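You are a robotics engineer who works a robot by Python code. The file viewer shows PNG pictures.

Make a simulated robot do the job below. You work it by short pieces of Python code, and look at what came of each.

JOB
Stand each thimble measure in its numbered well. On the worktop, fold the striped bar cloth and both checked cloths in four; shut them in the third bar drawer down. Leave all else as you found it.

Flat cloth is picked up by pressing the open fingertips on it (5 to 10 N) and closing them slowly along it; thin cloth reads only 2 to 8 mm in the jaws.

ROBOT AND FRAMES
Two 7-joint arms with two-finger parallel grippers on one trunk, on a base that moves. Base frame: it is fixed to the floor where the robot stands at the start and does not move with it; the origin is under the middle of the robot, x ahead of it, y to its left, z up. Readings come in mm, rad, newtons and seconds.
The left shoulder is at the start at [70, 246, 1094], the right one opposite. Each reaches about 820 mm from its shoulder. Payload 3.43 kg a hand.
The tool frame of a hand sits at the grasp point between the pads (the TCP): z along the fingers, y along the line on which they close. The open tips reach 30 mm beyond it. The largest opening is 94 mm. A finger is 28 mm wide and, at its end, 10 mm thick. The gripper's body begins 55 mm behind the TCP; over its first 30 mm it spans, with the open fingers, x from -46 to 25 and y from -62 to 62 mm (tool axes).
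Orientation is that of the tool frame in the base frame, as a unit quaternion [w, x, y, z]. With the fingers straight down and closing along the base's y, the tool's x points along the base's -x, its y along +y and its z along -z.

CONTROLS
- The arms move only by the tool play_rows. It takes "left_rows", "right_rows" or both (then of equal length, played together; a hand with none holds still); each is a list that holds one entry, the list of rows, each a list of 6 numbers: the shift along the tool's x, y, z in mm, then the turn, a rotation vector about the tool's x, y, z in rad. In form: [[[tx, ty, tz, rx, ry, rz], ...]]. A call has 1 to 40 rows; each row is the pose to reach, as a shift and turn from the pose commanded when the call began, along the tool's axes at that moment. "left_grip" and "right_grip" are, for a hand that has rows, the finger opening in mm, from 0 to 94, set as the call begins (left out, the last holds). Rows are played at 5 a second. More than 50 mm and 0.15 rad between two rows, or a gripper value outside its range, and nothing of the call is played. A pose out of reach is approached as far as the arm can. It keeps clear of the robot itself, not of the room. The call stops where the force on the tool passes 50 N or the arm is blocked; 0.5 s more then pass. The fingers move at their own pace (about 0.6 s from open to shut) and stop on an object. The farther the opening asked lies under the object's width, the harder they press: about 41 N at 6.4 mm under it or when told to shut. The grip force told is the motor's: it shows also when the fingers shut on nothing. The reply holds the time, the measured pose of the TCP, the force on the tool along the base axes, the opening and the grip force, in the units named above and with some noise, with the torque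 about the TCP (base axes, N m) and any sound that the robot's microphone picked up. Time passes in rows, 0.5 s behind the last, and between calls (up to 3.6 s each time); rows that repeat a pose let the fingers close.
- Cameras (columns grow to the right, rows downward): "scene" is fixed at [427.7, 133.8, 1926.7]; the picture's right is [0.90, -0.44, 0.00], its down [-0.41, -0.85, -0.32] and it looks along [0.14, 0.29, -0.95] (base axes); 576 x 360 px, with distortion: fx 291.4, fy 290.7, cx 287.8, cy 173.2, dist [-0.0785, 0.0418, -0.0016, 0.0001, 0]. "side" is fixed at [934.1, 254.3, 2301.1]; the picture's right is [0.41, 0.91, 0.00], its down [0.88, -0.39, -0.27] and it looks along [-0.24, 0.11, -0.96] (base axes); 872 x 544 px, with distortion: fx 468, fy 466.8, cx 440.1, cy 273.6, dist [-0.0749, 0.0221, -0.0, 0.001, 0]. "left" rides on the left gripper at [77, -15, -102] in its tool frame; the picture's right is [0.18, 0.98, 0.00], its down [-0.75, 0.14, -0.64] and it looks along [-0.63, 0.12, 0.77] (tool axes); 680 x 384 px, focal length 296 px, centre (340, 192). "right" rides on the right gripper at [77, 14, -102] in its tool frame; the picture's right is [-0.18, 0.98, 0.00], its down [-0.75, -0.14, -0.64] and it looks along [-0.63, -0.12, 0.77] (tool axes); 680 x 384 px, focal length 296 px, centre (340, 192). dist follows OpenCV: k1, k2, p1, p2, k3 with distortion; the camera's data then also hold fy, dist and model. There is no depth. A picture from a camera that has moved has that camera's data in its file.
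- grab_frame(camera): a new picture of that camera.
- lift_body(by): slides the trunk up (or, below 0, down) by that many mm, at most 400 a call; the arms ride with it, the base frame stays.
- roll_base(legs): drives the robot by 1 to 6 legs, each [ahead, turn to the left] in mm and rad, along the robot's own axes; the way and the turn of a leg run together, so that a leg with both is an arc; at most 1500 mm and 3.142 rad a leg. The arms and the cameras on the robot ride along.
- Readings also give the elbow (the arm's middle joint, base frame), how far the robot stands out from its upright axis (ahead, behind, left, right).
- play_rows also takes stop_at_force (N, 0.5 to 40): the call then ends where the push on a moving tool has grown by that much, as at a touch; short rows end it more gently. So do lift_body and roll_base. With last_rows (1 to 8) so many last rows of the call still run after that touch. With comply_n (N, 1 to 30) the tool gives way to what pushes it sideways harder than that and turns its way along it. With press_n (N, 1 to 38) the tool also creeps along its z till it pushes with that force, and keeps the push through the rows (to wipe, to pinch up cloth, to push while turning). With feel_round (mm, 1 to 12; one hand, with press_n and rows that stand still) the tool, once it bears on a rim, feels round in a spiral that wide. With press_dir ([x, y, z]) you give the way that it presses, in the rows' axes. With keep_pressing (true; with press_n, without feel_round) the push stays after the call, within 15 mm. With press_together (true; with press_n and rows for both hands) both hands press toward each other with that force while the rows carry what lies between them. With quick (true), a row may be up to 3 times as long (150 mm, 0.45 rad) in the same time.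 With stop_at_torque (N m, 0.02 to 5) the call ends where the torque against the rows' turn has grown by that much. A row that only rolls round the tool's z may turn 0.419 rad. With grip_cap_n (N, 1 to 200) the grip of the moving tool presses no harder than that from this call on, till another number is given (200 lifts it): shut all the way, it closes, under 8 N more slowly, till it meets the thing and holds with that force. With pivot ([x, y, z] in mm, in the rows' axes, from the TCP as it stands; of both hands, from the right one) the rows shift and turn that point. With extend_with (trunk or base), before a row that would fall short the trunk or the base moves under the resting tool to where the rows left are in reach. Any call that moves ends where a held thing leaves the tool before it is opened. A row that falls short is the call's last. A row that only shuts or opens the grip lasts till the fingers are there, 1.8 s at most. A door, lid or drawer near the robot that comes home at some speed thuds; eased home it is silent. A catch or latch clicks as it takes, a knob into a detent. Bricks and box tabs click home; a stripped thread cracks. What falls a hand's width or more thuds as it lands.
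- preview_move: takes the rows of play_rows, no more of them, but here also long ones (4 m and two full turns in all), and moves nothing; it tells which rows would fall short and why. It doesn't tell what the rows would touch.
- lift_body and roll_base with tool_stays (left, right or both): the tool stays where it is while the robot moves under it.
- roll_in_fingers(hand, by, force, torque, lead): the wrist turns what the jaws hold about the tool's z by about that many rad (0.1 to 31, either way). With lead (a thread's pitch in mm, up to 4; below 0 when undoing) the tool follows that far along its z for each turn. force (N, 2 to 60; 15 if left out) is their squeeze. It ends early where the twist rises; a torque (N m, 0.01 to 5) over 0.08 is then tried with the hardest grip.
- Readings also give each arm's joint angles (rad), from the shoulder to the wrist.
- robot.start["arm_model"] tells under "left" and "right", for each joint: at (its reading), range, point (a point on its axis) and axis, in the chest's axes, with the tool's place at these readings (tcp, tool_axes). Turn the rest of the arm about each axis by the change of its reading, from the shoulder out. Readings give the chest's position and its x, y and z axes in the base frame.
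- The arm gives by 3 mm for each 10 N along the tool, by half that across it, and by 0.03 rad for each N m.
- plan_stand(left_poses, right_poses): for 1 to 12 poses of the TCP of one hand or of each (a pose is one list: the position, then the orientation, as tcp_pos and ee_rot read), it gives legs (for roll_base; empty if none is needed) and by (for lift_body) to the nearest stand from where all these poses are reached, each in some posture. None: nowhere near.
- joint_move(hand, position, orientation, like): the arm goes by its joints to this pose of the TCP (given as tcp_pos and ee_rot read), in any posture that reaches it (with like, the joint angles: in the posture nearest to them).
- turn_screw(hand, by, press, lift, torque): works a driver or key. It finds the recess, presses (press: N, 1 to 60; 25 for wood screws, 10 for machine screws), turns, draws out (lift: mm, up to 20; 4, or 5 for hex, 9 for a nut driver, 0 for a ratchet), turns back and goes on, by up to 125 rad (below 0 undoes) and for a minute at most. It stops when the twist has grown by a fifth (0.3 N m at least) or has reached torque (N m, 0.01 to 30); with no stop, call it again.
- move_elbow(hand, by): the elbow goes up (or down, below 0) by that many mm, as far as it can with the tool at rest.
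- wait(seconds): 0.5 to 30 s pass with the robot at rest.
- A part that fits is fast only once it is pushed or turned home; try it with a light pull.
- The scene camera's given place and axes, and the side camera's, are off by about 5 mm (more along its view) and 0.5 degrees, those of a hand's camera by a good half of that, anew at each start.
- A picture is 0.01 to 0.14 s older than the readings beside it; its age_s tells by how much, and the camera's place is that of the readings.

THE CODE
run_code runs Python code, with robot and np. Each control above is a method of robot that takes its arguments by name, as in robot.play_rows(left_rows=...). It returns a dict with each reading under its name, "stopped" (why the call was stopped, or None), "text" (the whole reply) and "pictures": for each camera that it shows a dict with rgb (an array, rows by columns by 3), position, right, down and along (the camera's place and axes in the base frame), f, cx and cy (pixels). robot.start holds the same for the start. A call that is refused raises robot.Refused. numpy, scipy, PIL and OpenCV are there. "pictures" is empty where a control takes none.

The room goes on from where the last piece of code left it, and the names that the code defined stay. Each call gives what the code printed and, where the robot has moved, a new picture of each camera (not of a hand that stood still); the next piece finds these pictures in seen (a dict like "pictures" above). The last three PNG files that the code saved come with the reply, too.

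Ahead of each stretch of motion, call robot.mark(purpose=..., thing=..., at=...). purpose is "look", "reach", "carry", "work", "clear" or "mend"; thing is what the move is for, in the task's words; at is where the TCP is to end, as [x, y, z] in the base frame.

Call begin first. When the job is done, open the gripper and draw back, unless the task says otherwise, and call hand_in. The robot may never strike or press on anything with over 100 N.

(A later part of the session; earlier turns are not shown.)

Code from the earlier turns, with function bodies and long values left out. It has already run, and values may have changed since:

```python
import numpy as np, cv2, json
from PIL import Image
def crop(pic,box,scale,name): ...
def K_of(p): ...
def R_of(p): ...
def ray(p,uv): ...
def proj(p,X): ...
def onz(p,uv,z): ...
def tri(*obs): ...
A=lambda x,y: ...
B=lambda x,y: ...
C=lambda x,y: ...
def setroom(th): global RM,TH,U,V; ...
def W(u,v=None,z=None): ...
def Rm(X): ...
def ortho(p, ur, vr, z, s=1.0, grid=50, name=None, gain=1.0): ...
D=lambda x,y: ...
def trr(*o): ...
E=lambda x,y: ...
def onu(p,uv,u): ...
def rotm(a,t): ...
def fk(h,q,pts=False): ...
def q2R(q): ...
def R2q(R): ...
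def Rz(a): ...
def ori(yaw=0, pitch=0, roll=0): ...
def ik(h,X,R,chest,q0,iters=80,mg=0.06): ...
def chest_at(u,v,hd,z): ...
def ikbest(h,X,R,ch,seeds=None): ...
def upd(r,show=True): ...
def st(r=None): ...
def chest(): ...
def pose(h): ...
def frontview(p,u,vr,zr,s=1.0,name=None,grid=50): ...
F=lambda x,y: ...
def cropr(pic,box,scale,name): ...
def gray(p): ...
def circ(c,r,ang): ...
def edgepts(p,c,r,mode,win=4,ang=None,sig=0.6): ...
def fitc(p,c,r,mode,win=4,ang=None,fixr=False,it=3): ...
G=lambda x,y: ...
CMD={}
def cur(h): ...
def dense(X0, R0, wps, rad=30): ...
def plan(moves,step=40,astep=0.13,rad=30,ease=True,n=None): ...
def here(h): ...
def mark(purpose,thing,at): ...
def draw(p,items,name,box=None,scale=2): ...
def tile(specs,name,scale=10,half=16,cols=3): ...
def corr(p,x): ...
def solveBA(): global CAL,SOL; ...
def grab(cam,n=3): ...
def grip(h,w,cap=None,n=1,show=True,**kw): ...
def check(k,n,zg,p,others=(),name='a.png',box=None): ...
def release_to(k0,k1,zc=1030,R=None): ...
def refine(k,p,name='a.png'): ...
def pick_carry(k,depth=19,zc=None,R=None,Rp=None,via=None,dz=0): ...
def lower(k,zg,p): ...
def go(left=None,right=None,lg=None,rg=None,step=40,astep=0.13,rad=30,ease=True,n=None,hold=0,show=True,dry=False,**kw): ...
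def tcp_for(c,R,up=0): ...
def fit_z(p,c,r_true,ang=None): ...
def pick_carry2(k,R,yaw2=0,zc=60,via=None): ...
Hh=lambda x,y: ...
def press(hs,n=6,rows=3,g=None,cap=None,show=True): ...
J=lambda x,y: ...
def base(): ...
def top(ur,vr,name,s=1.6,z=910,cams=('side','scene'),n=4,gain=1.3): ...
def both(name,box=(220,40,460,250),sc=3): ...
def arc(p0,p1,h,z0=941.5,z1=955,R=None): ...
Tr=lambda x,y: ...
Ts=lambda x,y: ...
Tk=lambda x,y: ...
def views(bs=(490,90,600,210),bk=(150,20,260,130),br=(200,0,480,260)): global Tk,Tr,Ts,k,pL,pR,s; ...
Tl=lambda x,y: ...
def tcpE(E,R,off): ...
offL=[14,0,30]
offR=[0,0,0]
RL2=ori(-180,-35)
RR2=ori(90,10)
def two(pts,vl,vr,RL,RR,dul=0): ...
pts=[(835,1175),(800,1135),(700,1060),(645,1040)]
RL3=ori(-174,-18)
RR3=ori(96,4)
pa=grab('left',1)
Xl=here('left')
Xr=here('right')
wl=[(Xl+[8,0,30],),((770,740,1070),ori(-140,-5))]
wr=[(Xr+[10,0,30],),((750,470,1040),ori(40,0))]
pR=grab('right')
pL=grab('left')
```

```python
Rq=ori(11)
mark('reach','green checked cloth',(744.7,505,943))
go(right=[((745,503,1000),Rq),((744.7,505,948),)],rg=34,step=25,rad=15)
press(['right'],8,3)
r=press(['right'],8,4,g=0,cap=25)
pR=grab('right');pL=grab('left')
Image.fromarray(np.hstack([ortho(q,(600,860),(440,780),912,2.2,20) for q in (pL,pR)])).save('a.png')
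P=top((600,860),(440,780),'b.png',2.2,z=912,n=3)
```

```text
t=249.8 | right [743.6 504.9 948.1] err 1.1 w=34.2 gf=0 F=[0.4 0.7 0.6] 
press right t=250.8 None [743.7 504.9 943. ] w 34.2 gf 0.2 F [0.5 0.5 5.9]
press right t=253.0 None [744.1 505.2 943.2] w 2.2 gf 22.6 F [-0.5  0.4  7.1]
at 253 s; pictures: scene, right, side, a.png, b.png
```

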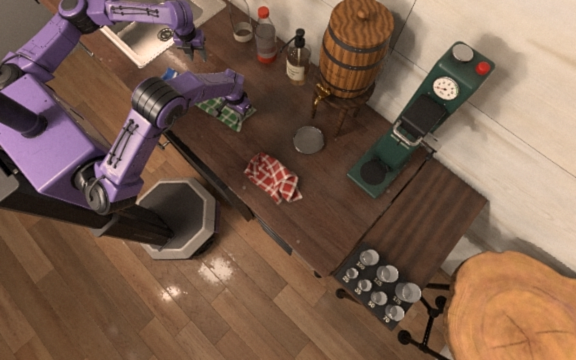

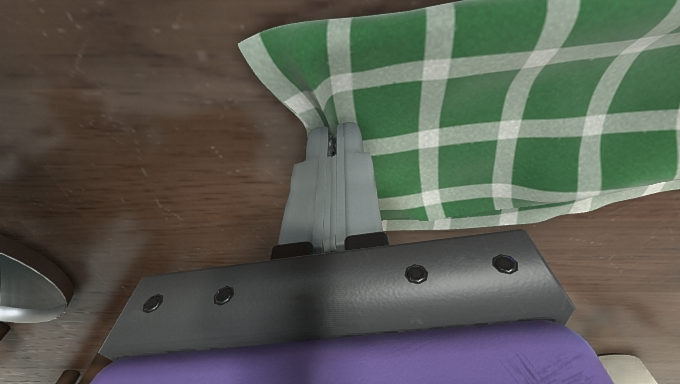

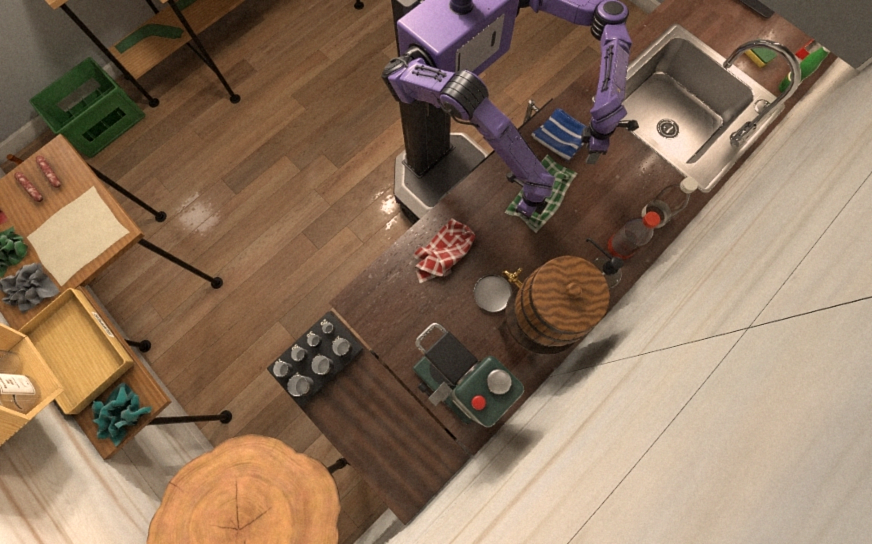

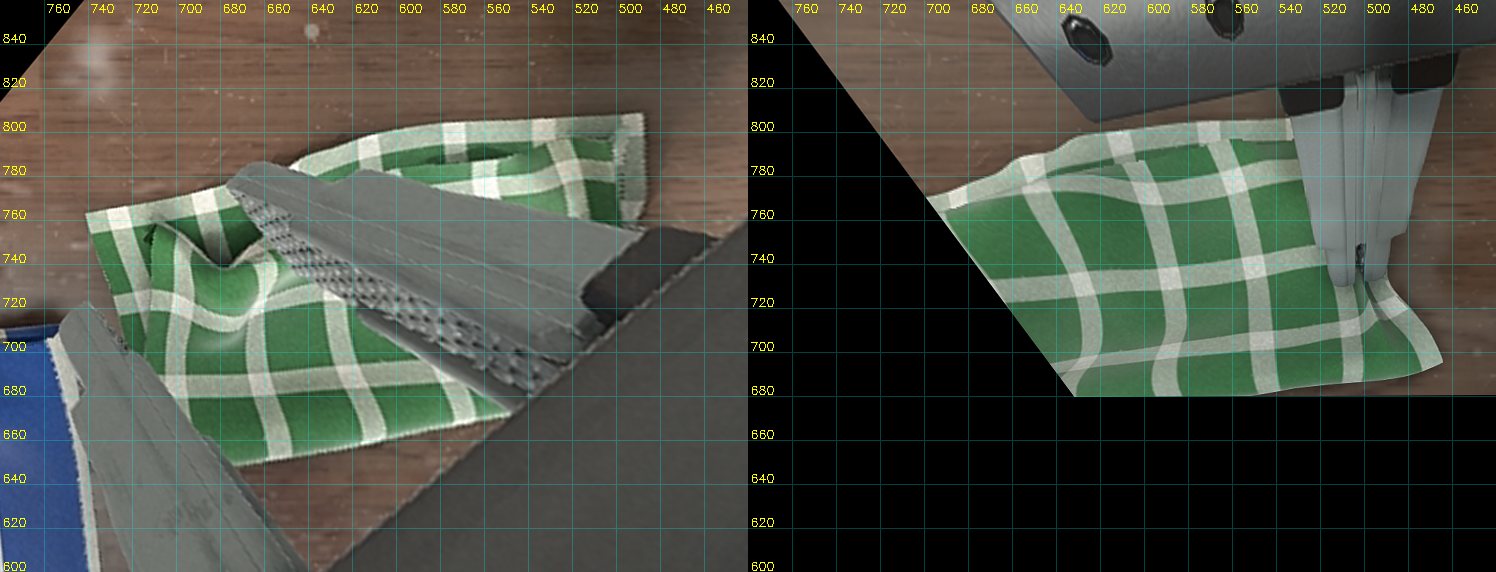

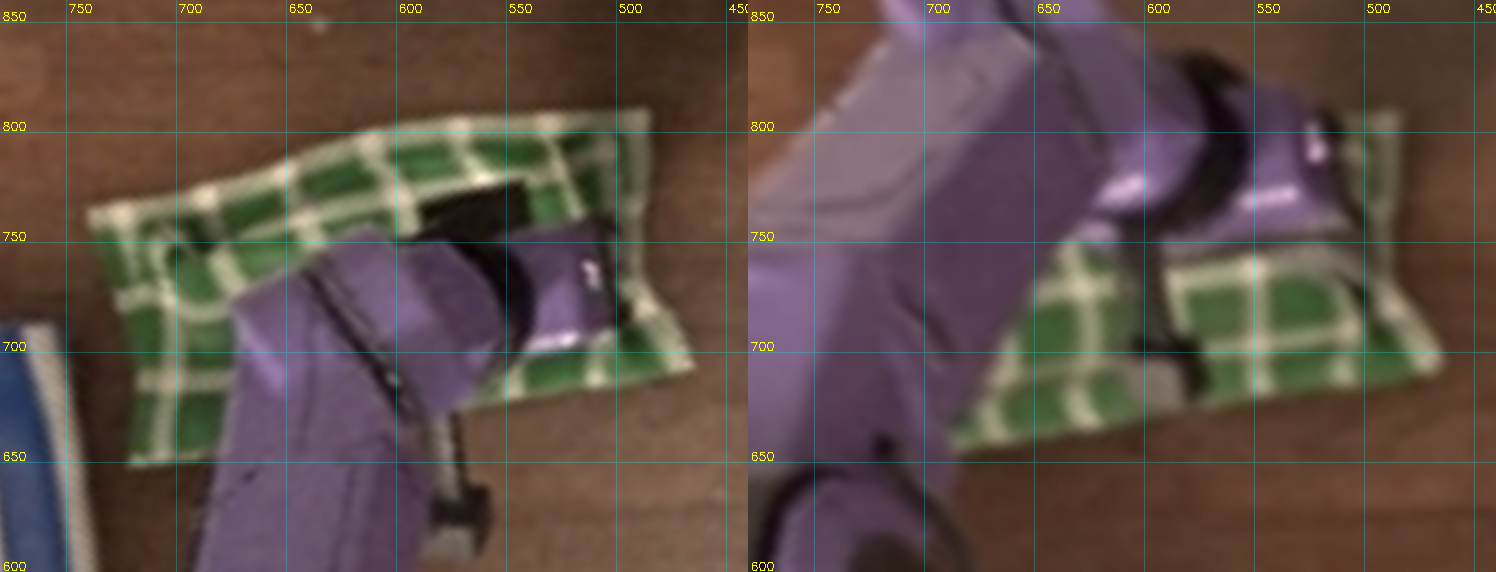

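```python
Rw=ori(-172,0,20);zw=Rw[:,2]@RM
t0=np.array([738,648,918.])-30*zw;t1=np.array([742,738,918.])-30*zw
go(left=[(t0+[0,10,35],Rw),(t0,),(t1,)],dry=True)
mark('work','green checked cloth',t1)
go(left=[(t0+[0,10,35],Rw),(t0,)],lg=0,step=28,rad=15)
press(['left'],3,3)
X=here('left')
go(left=[(X+(t1-t0),)],step=10,press_n=3)
pL=grab('left');P=top((600,860),(440,780),'b.png',2.2,z=912,n=3)
```

```text
every row is in reach
t=255.1 | left [735.8 658.6 944.6] err 1.8 w=0.0 gf=16 F=[ 0.6 -0.7 -0.2] 
press left t=255.9 None [735.9 657.7 942.9] w 0.0 gf 15.6 F [0.3 0.3 3.1]
t=258.6 | left [738.8 737.2 943.5] err 10.1 w=0.0 gf=15 F=[  0.1 -15.9  19.6]
at 259 s; pictures: scene, left, side, b.png
```

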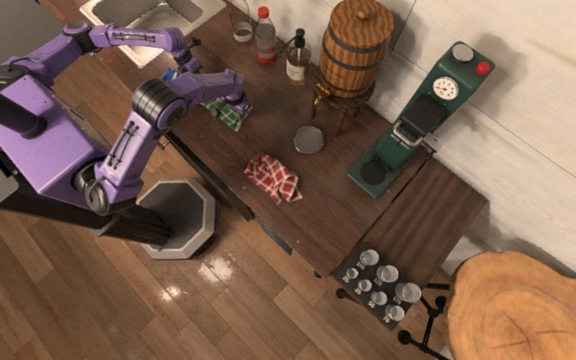

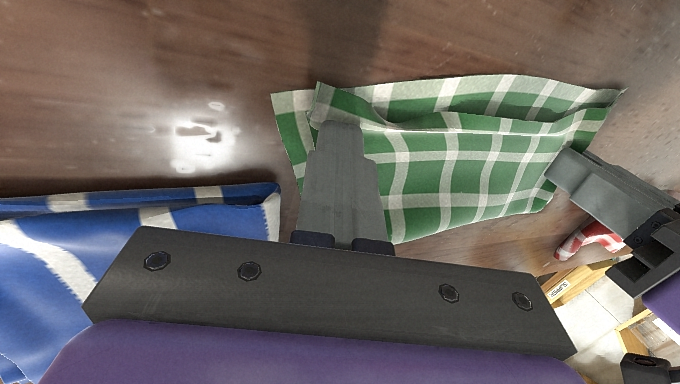

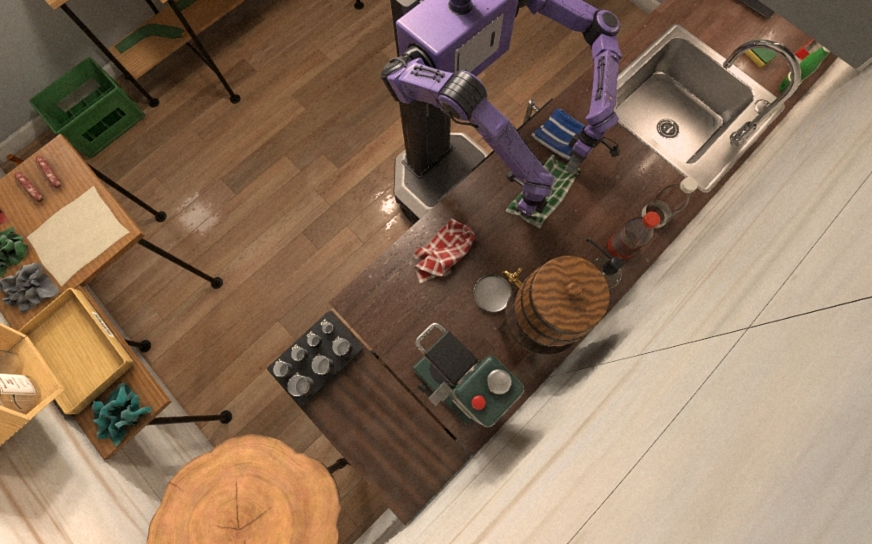

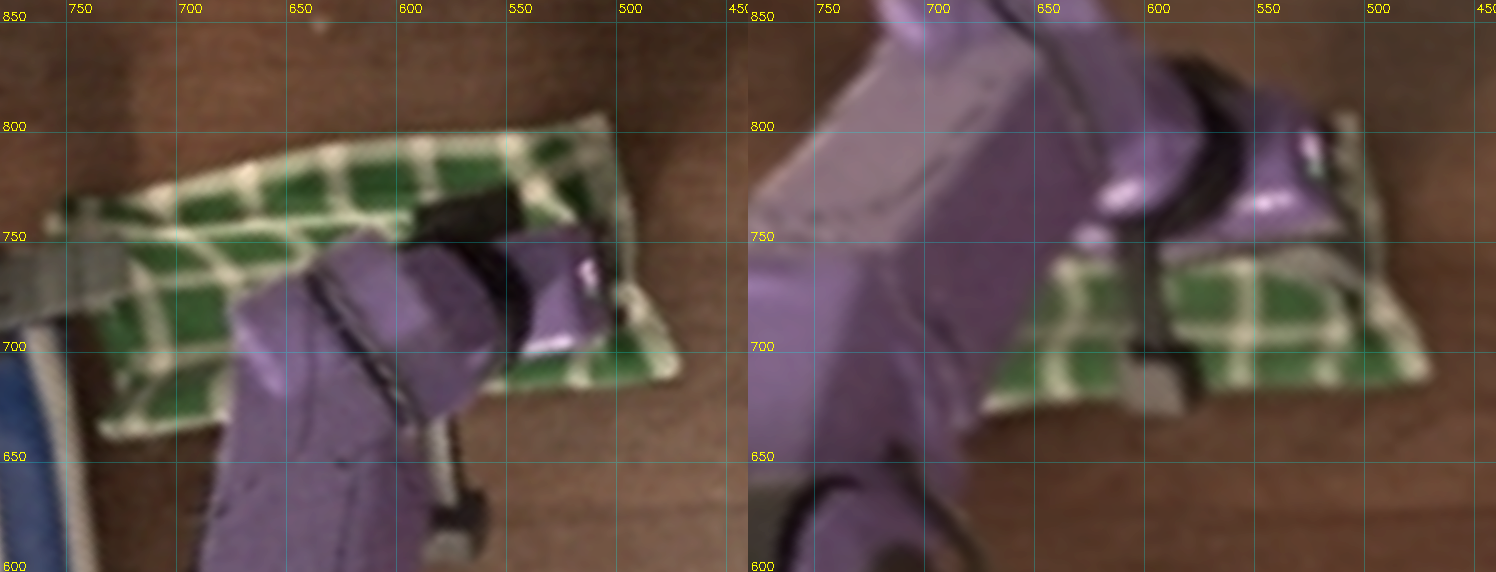

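```python
Xm=pose('left')[0]@RM
# commanded pose is about 10 mm further along the stroke than measured
CMD['left']=(W(739.8,748,941),Rw)
import copy
_c=cur
def cur(h):
    if h in FORCE: return FORCE.pop(h) if False else FORCE[h]
    return _c(h)
FORCE={'left':CMD['left']}
mark('clear','green checked cloth',(750,800,1060))
go(left=[((739,738,947),),((740,742,985),),((760,800,1060),ori(-130,0,5))],rad=8,step=22,lg=30)
FORCE.clear();CMD['left']=(pose('left')[0],CMD['left'][1])
pR=grab('right');pL=grab('left')
Image.fromarray(np.hstack([ortho(q,(600,860),(440,780),912,2.2,20) for q in (pL,pR)])).save('a.png')
P=top((600,860),(440,780),'b.png',2.2,z=912,n=3);cropr(pL,(200,60,520,260),4,'c.png');st()
```

```text
t=261.5 | left [ 760.7  796.2 1052.1] err 8.8 w=30.1 gf=0 F=[-0.1 -0.8 -0.9] 
t=261.5 stop=None
 left room [ 760.7  796.2 1052.1] w=30.1 gf=0 F=[-0.1 -0.8 -0.9] q=[ 1.62  0.55  1.62  1.51 -0.94 -1.91 -0.69]
 right room [744.3 506.1 943.2] w=2.2 gf=23 F=[-0.1  1.7  6.5] q=[ 2.28  0.06  0.22  1.59 -0.1  -0.85  0.37]
at 262 s; pictures: scene, left, side, a.png, b.png, c.png
```

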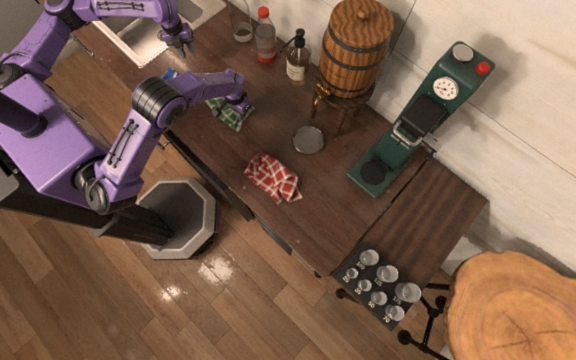

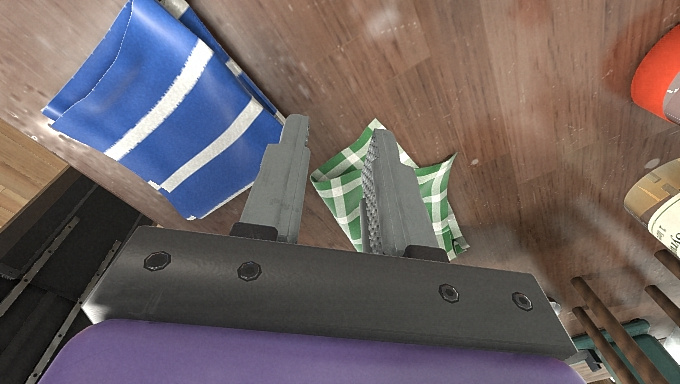

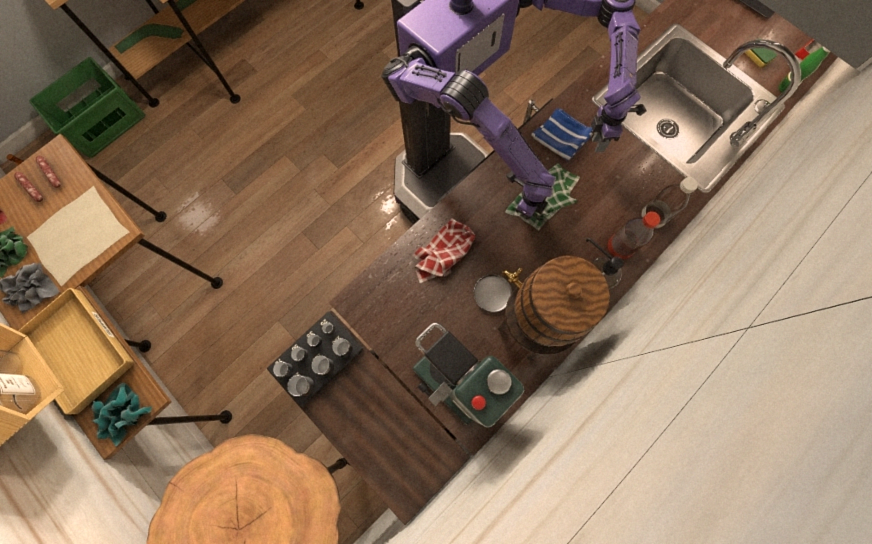

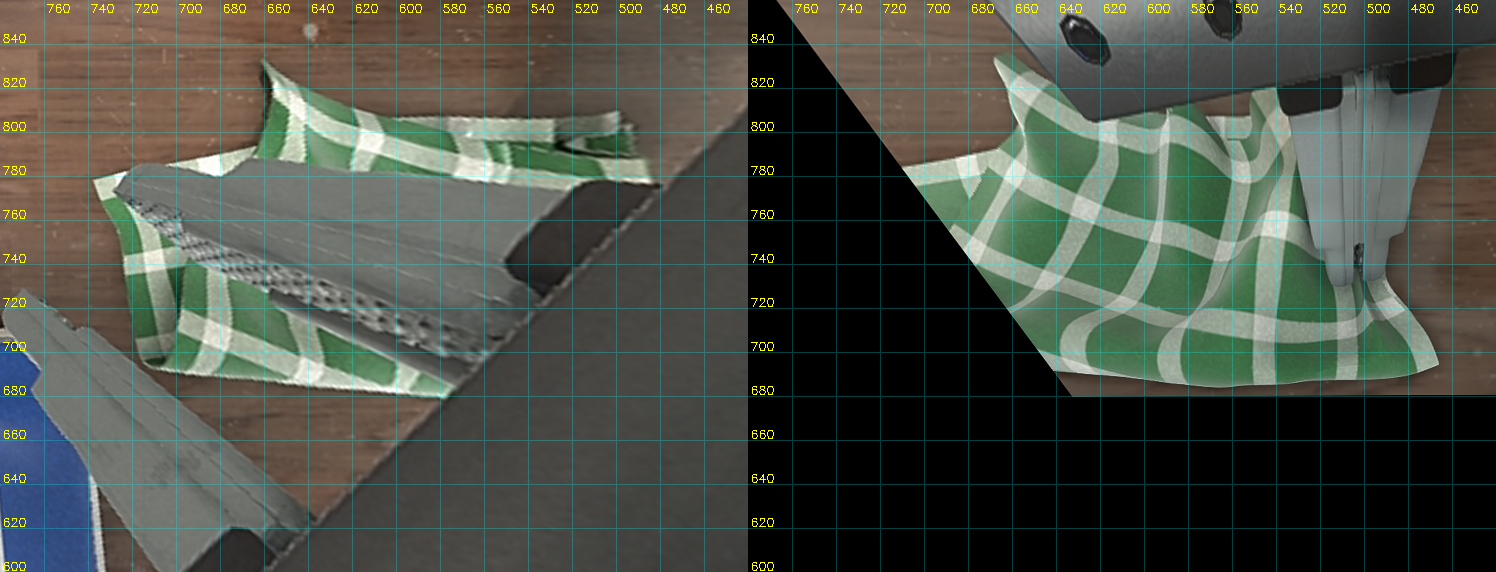

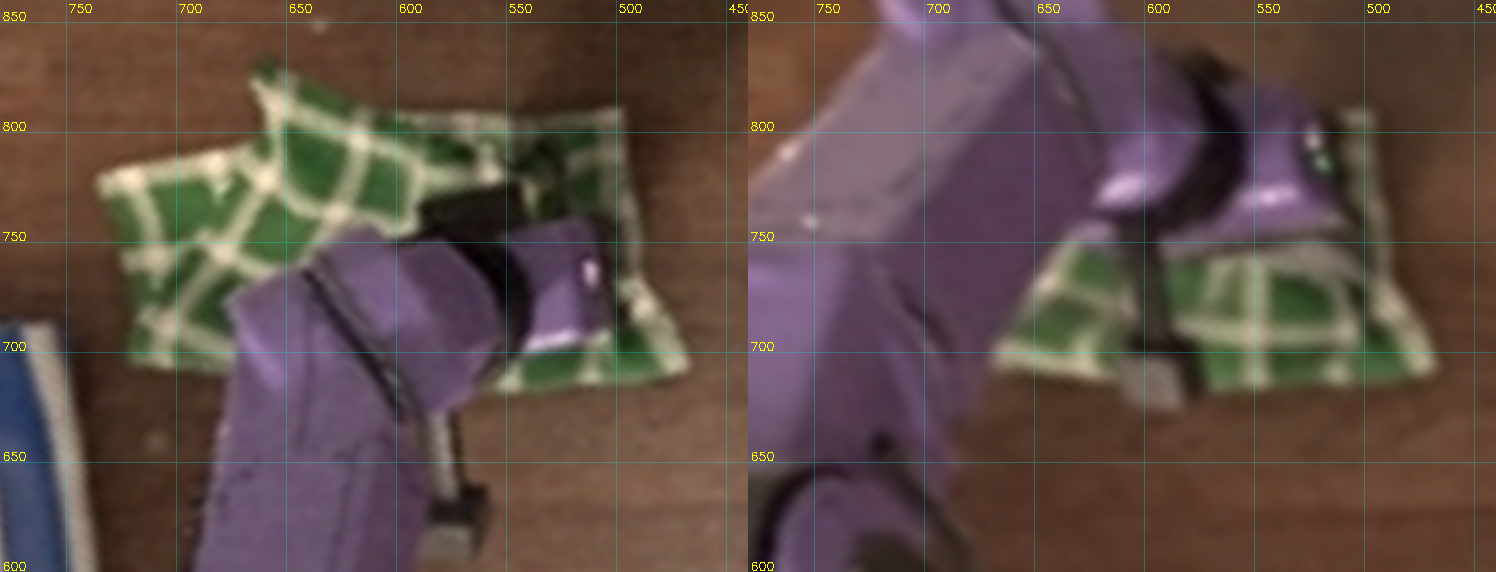

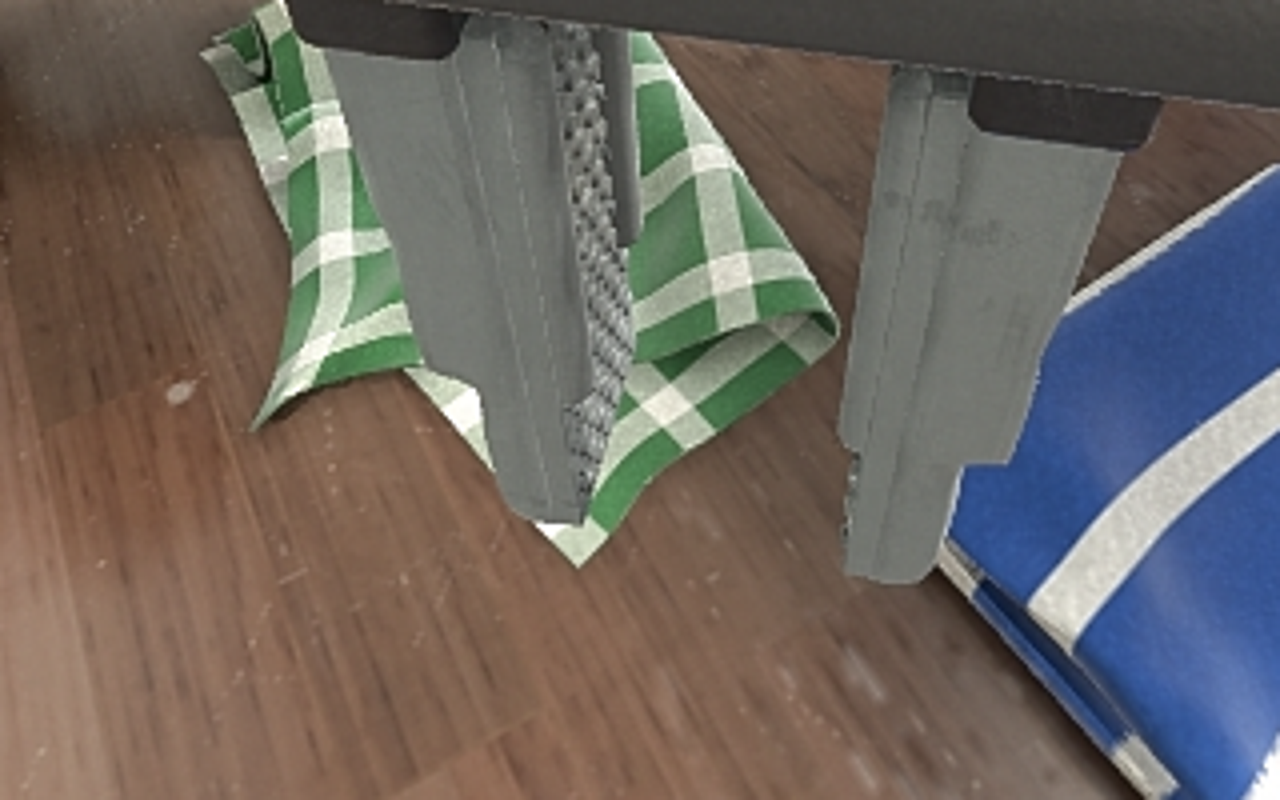

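```python
Rl=ori(-114)
wl=[((800,690,1020),Rl),((812,652,985),)]
go(left=wl+[((812,650,941),)],dry=True)
mark('mend','green checked cloth',(812,650,942))
go(left=wl,lg=22,step=30)
pL=grab('left');ortho(pL,(660,860),(560,760),910,4.5,20,'a.png');
```

```text
every row is in reach
t=263.5 | left [812.3 651.7 983.7] err 1.4 w=21.8 gf=0 F=[-0.6 -0.3 -0.3]
at 264 s; pictures: scene, left, side, a.png
```

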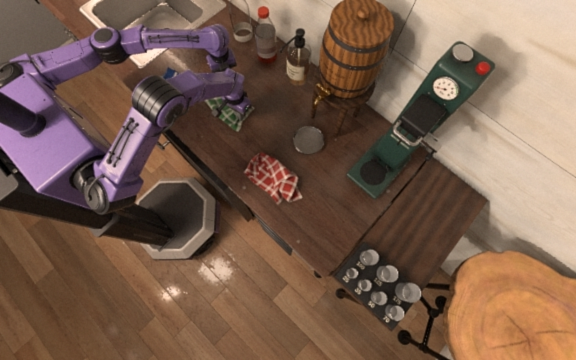

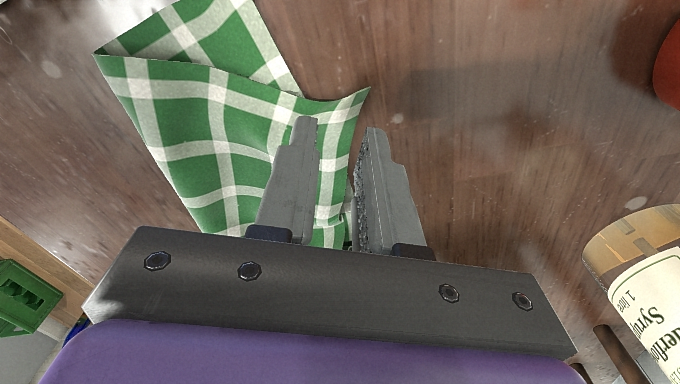

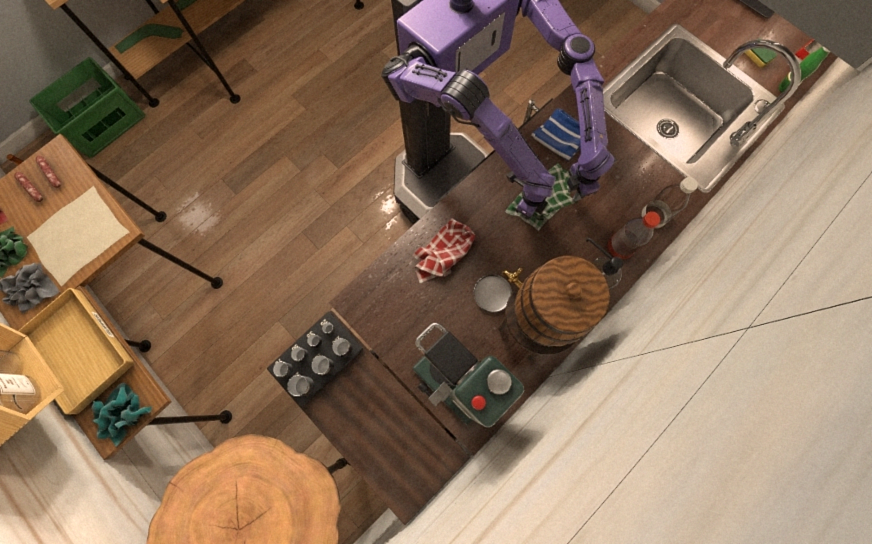

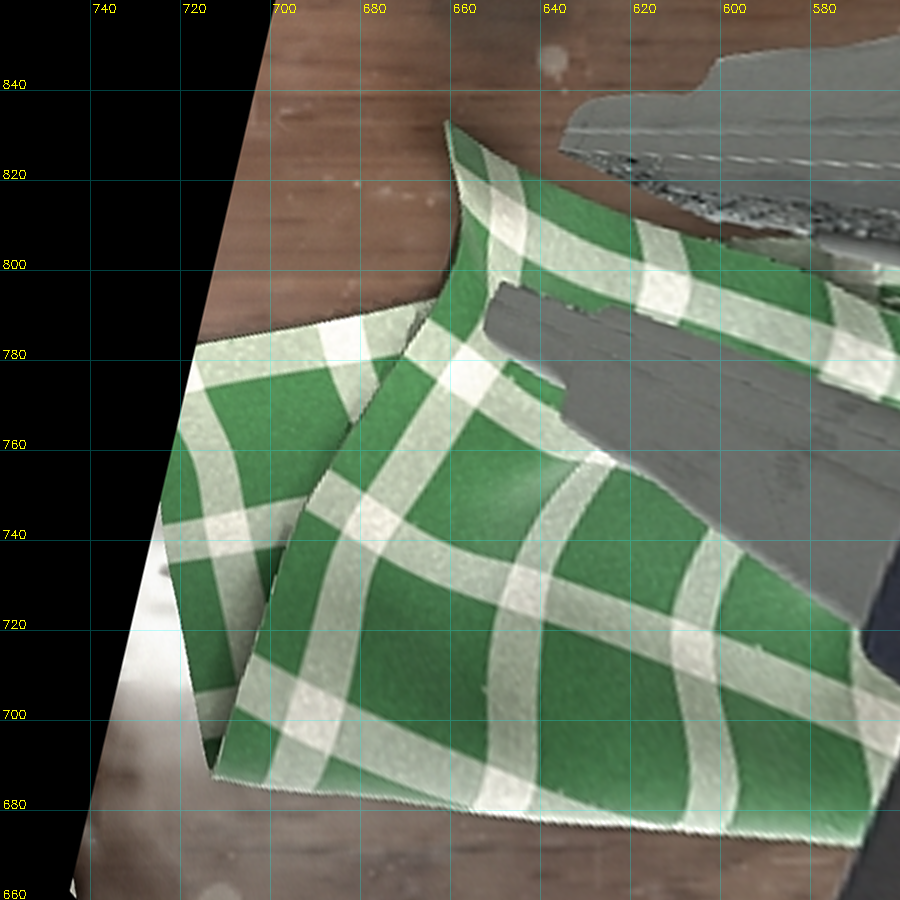

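```python
CMD['left']=(pose('left')[0],CMD['left'][1])
go(left=[((808,648,945),)],step=20)
press(['left'],6,3)
r=press(['left'],6,4,g=0,cap=25)
pL=grab('left');cropr(pL,(60,0,480,250),3,'a.png')
```

```text
t=264.7 | left [807.7 648.2 945.2] err 0.4 w=21.8 gf=0 F=[-0.4 -0.9  0.3] 
press left t=265.8 None [807.8 648.  942.1] w 21.8 gf 0.0 F [ 0.2 -1.5  7.4]
press left t=268.0 None [807.6 647.3 944.3] w 4.2 gf 21.9 F [-0.5 -1.7  7.2]
at 268 s; pictures: scene, left, side, a.png
```

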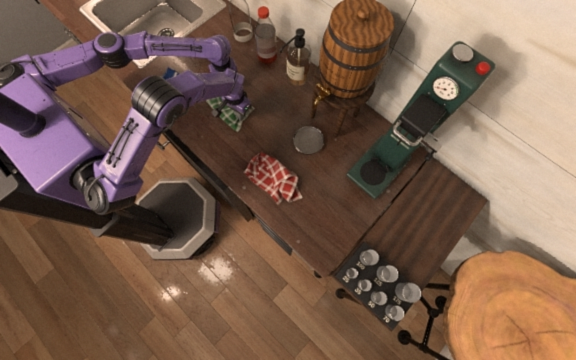

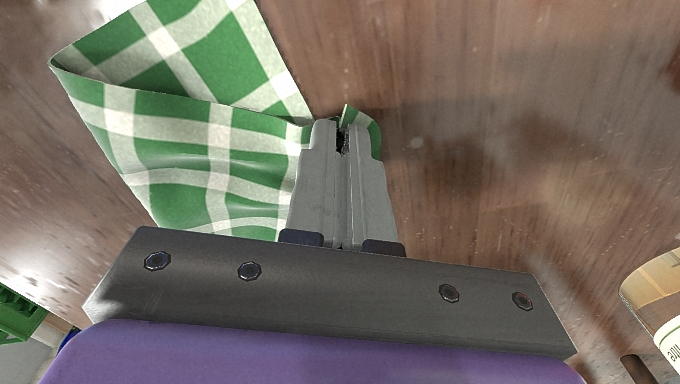

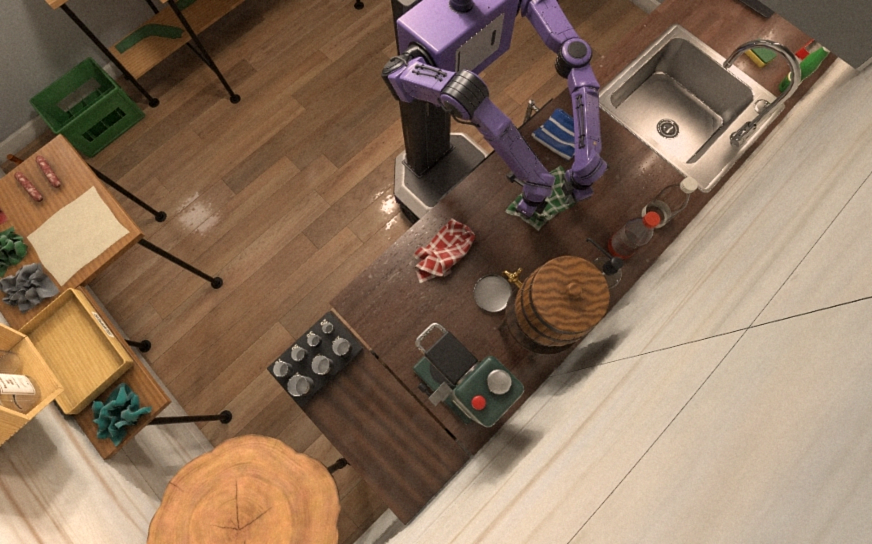

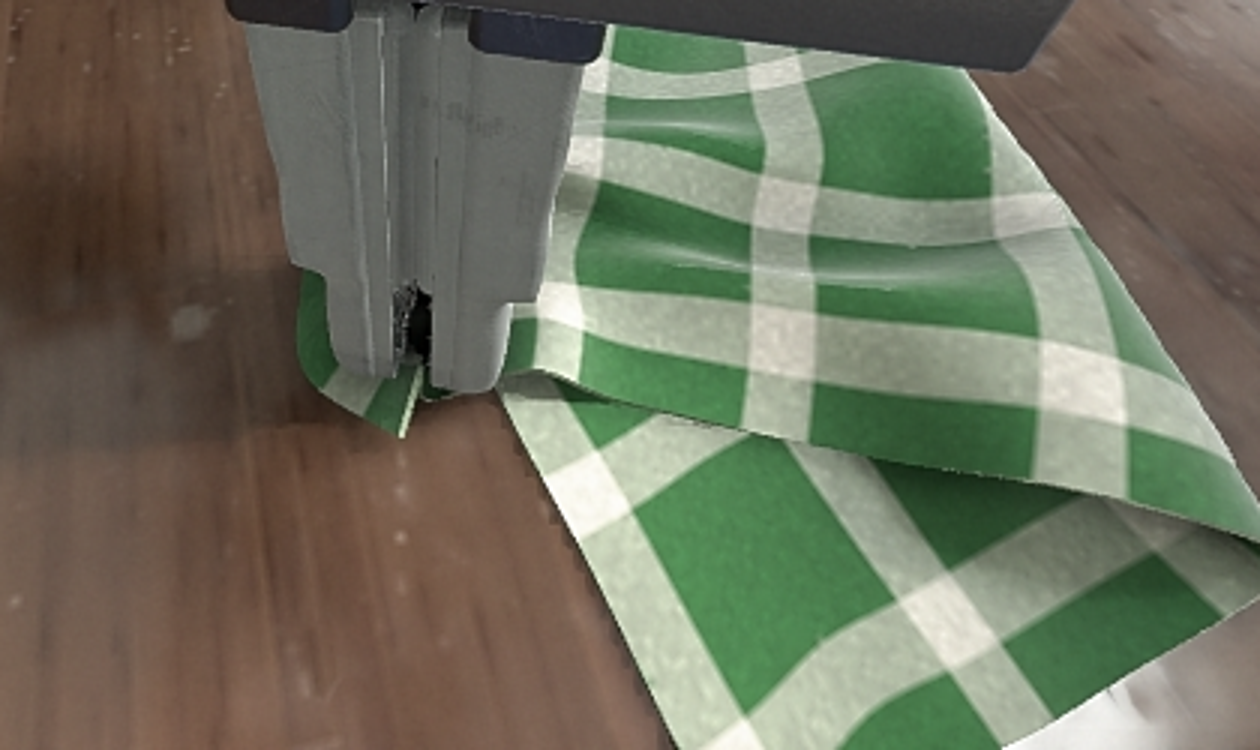

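```python
go(left=[((795,655,975),),((735,685,1030),ori(-98))],step=16,rad=15)
pL=grab('left');cropr(pL,(60,0,520,250),3,'a.png');P=top((600,860),(440,780),'b.png',2.2,z=912,n=3)
```

```text
t=270.3 | left [ 735.2  684.6 1026.5] err 3.5 w=1.9 gf=24 F=[ 0.1 -0.9 -0.3]
at 270 s; pictures: scene, left, side, a.png, b.png
```

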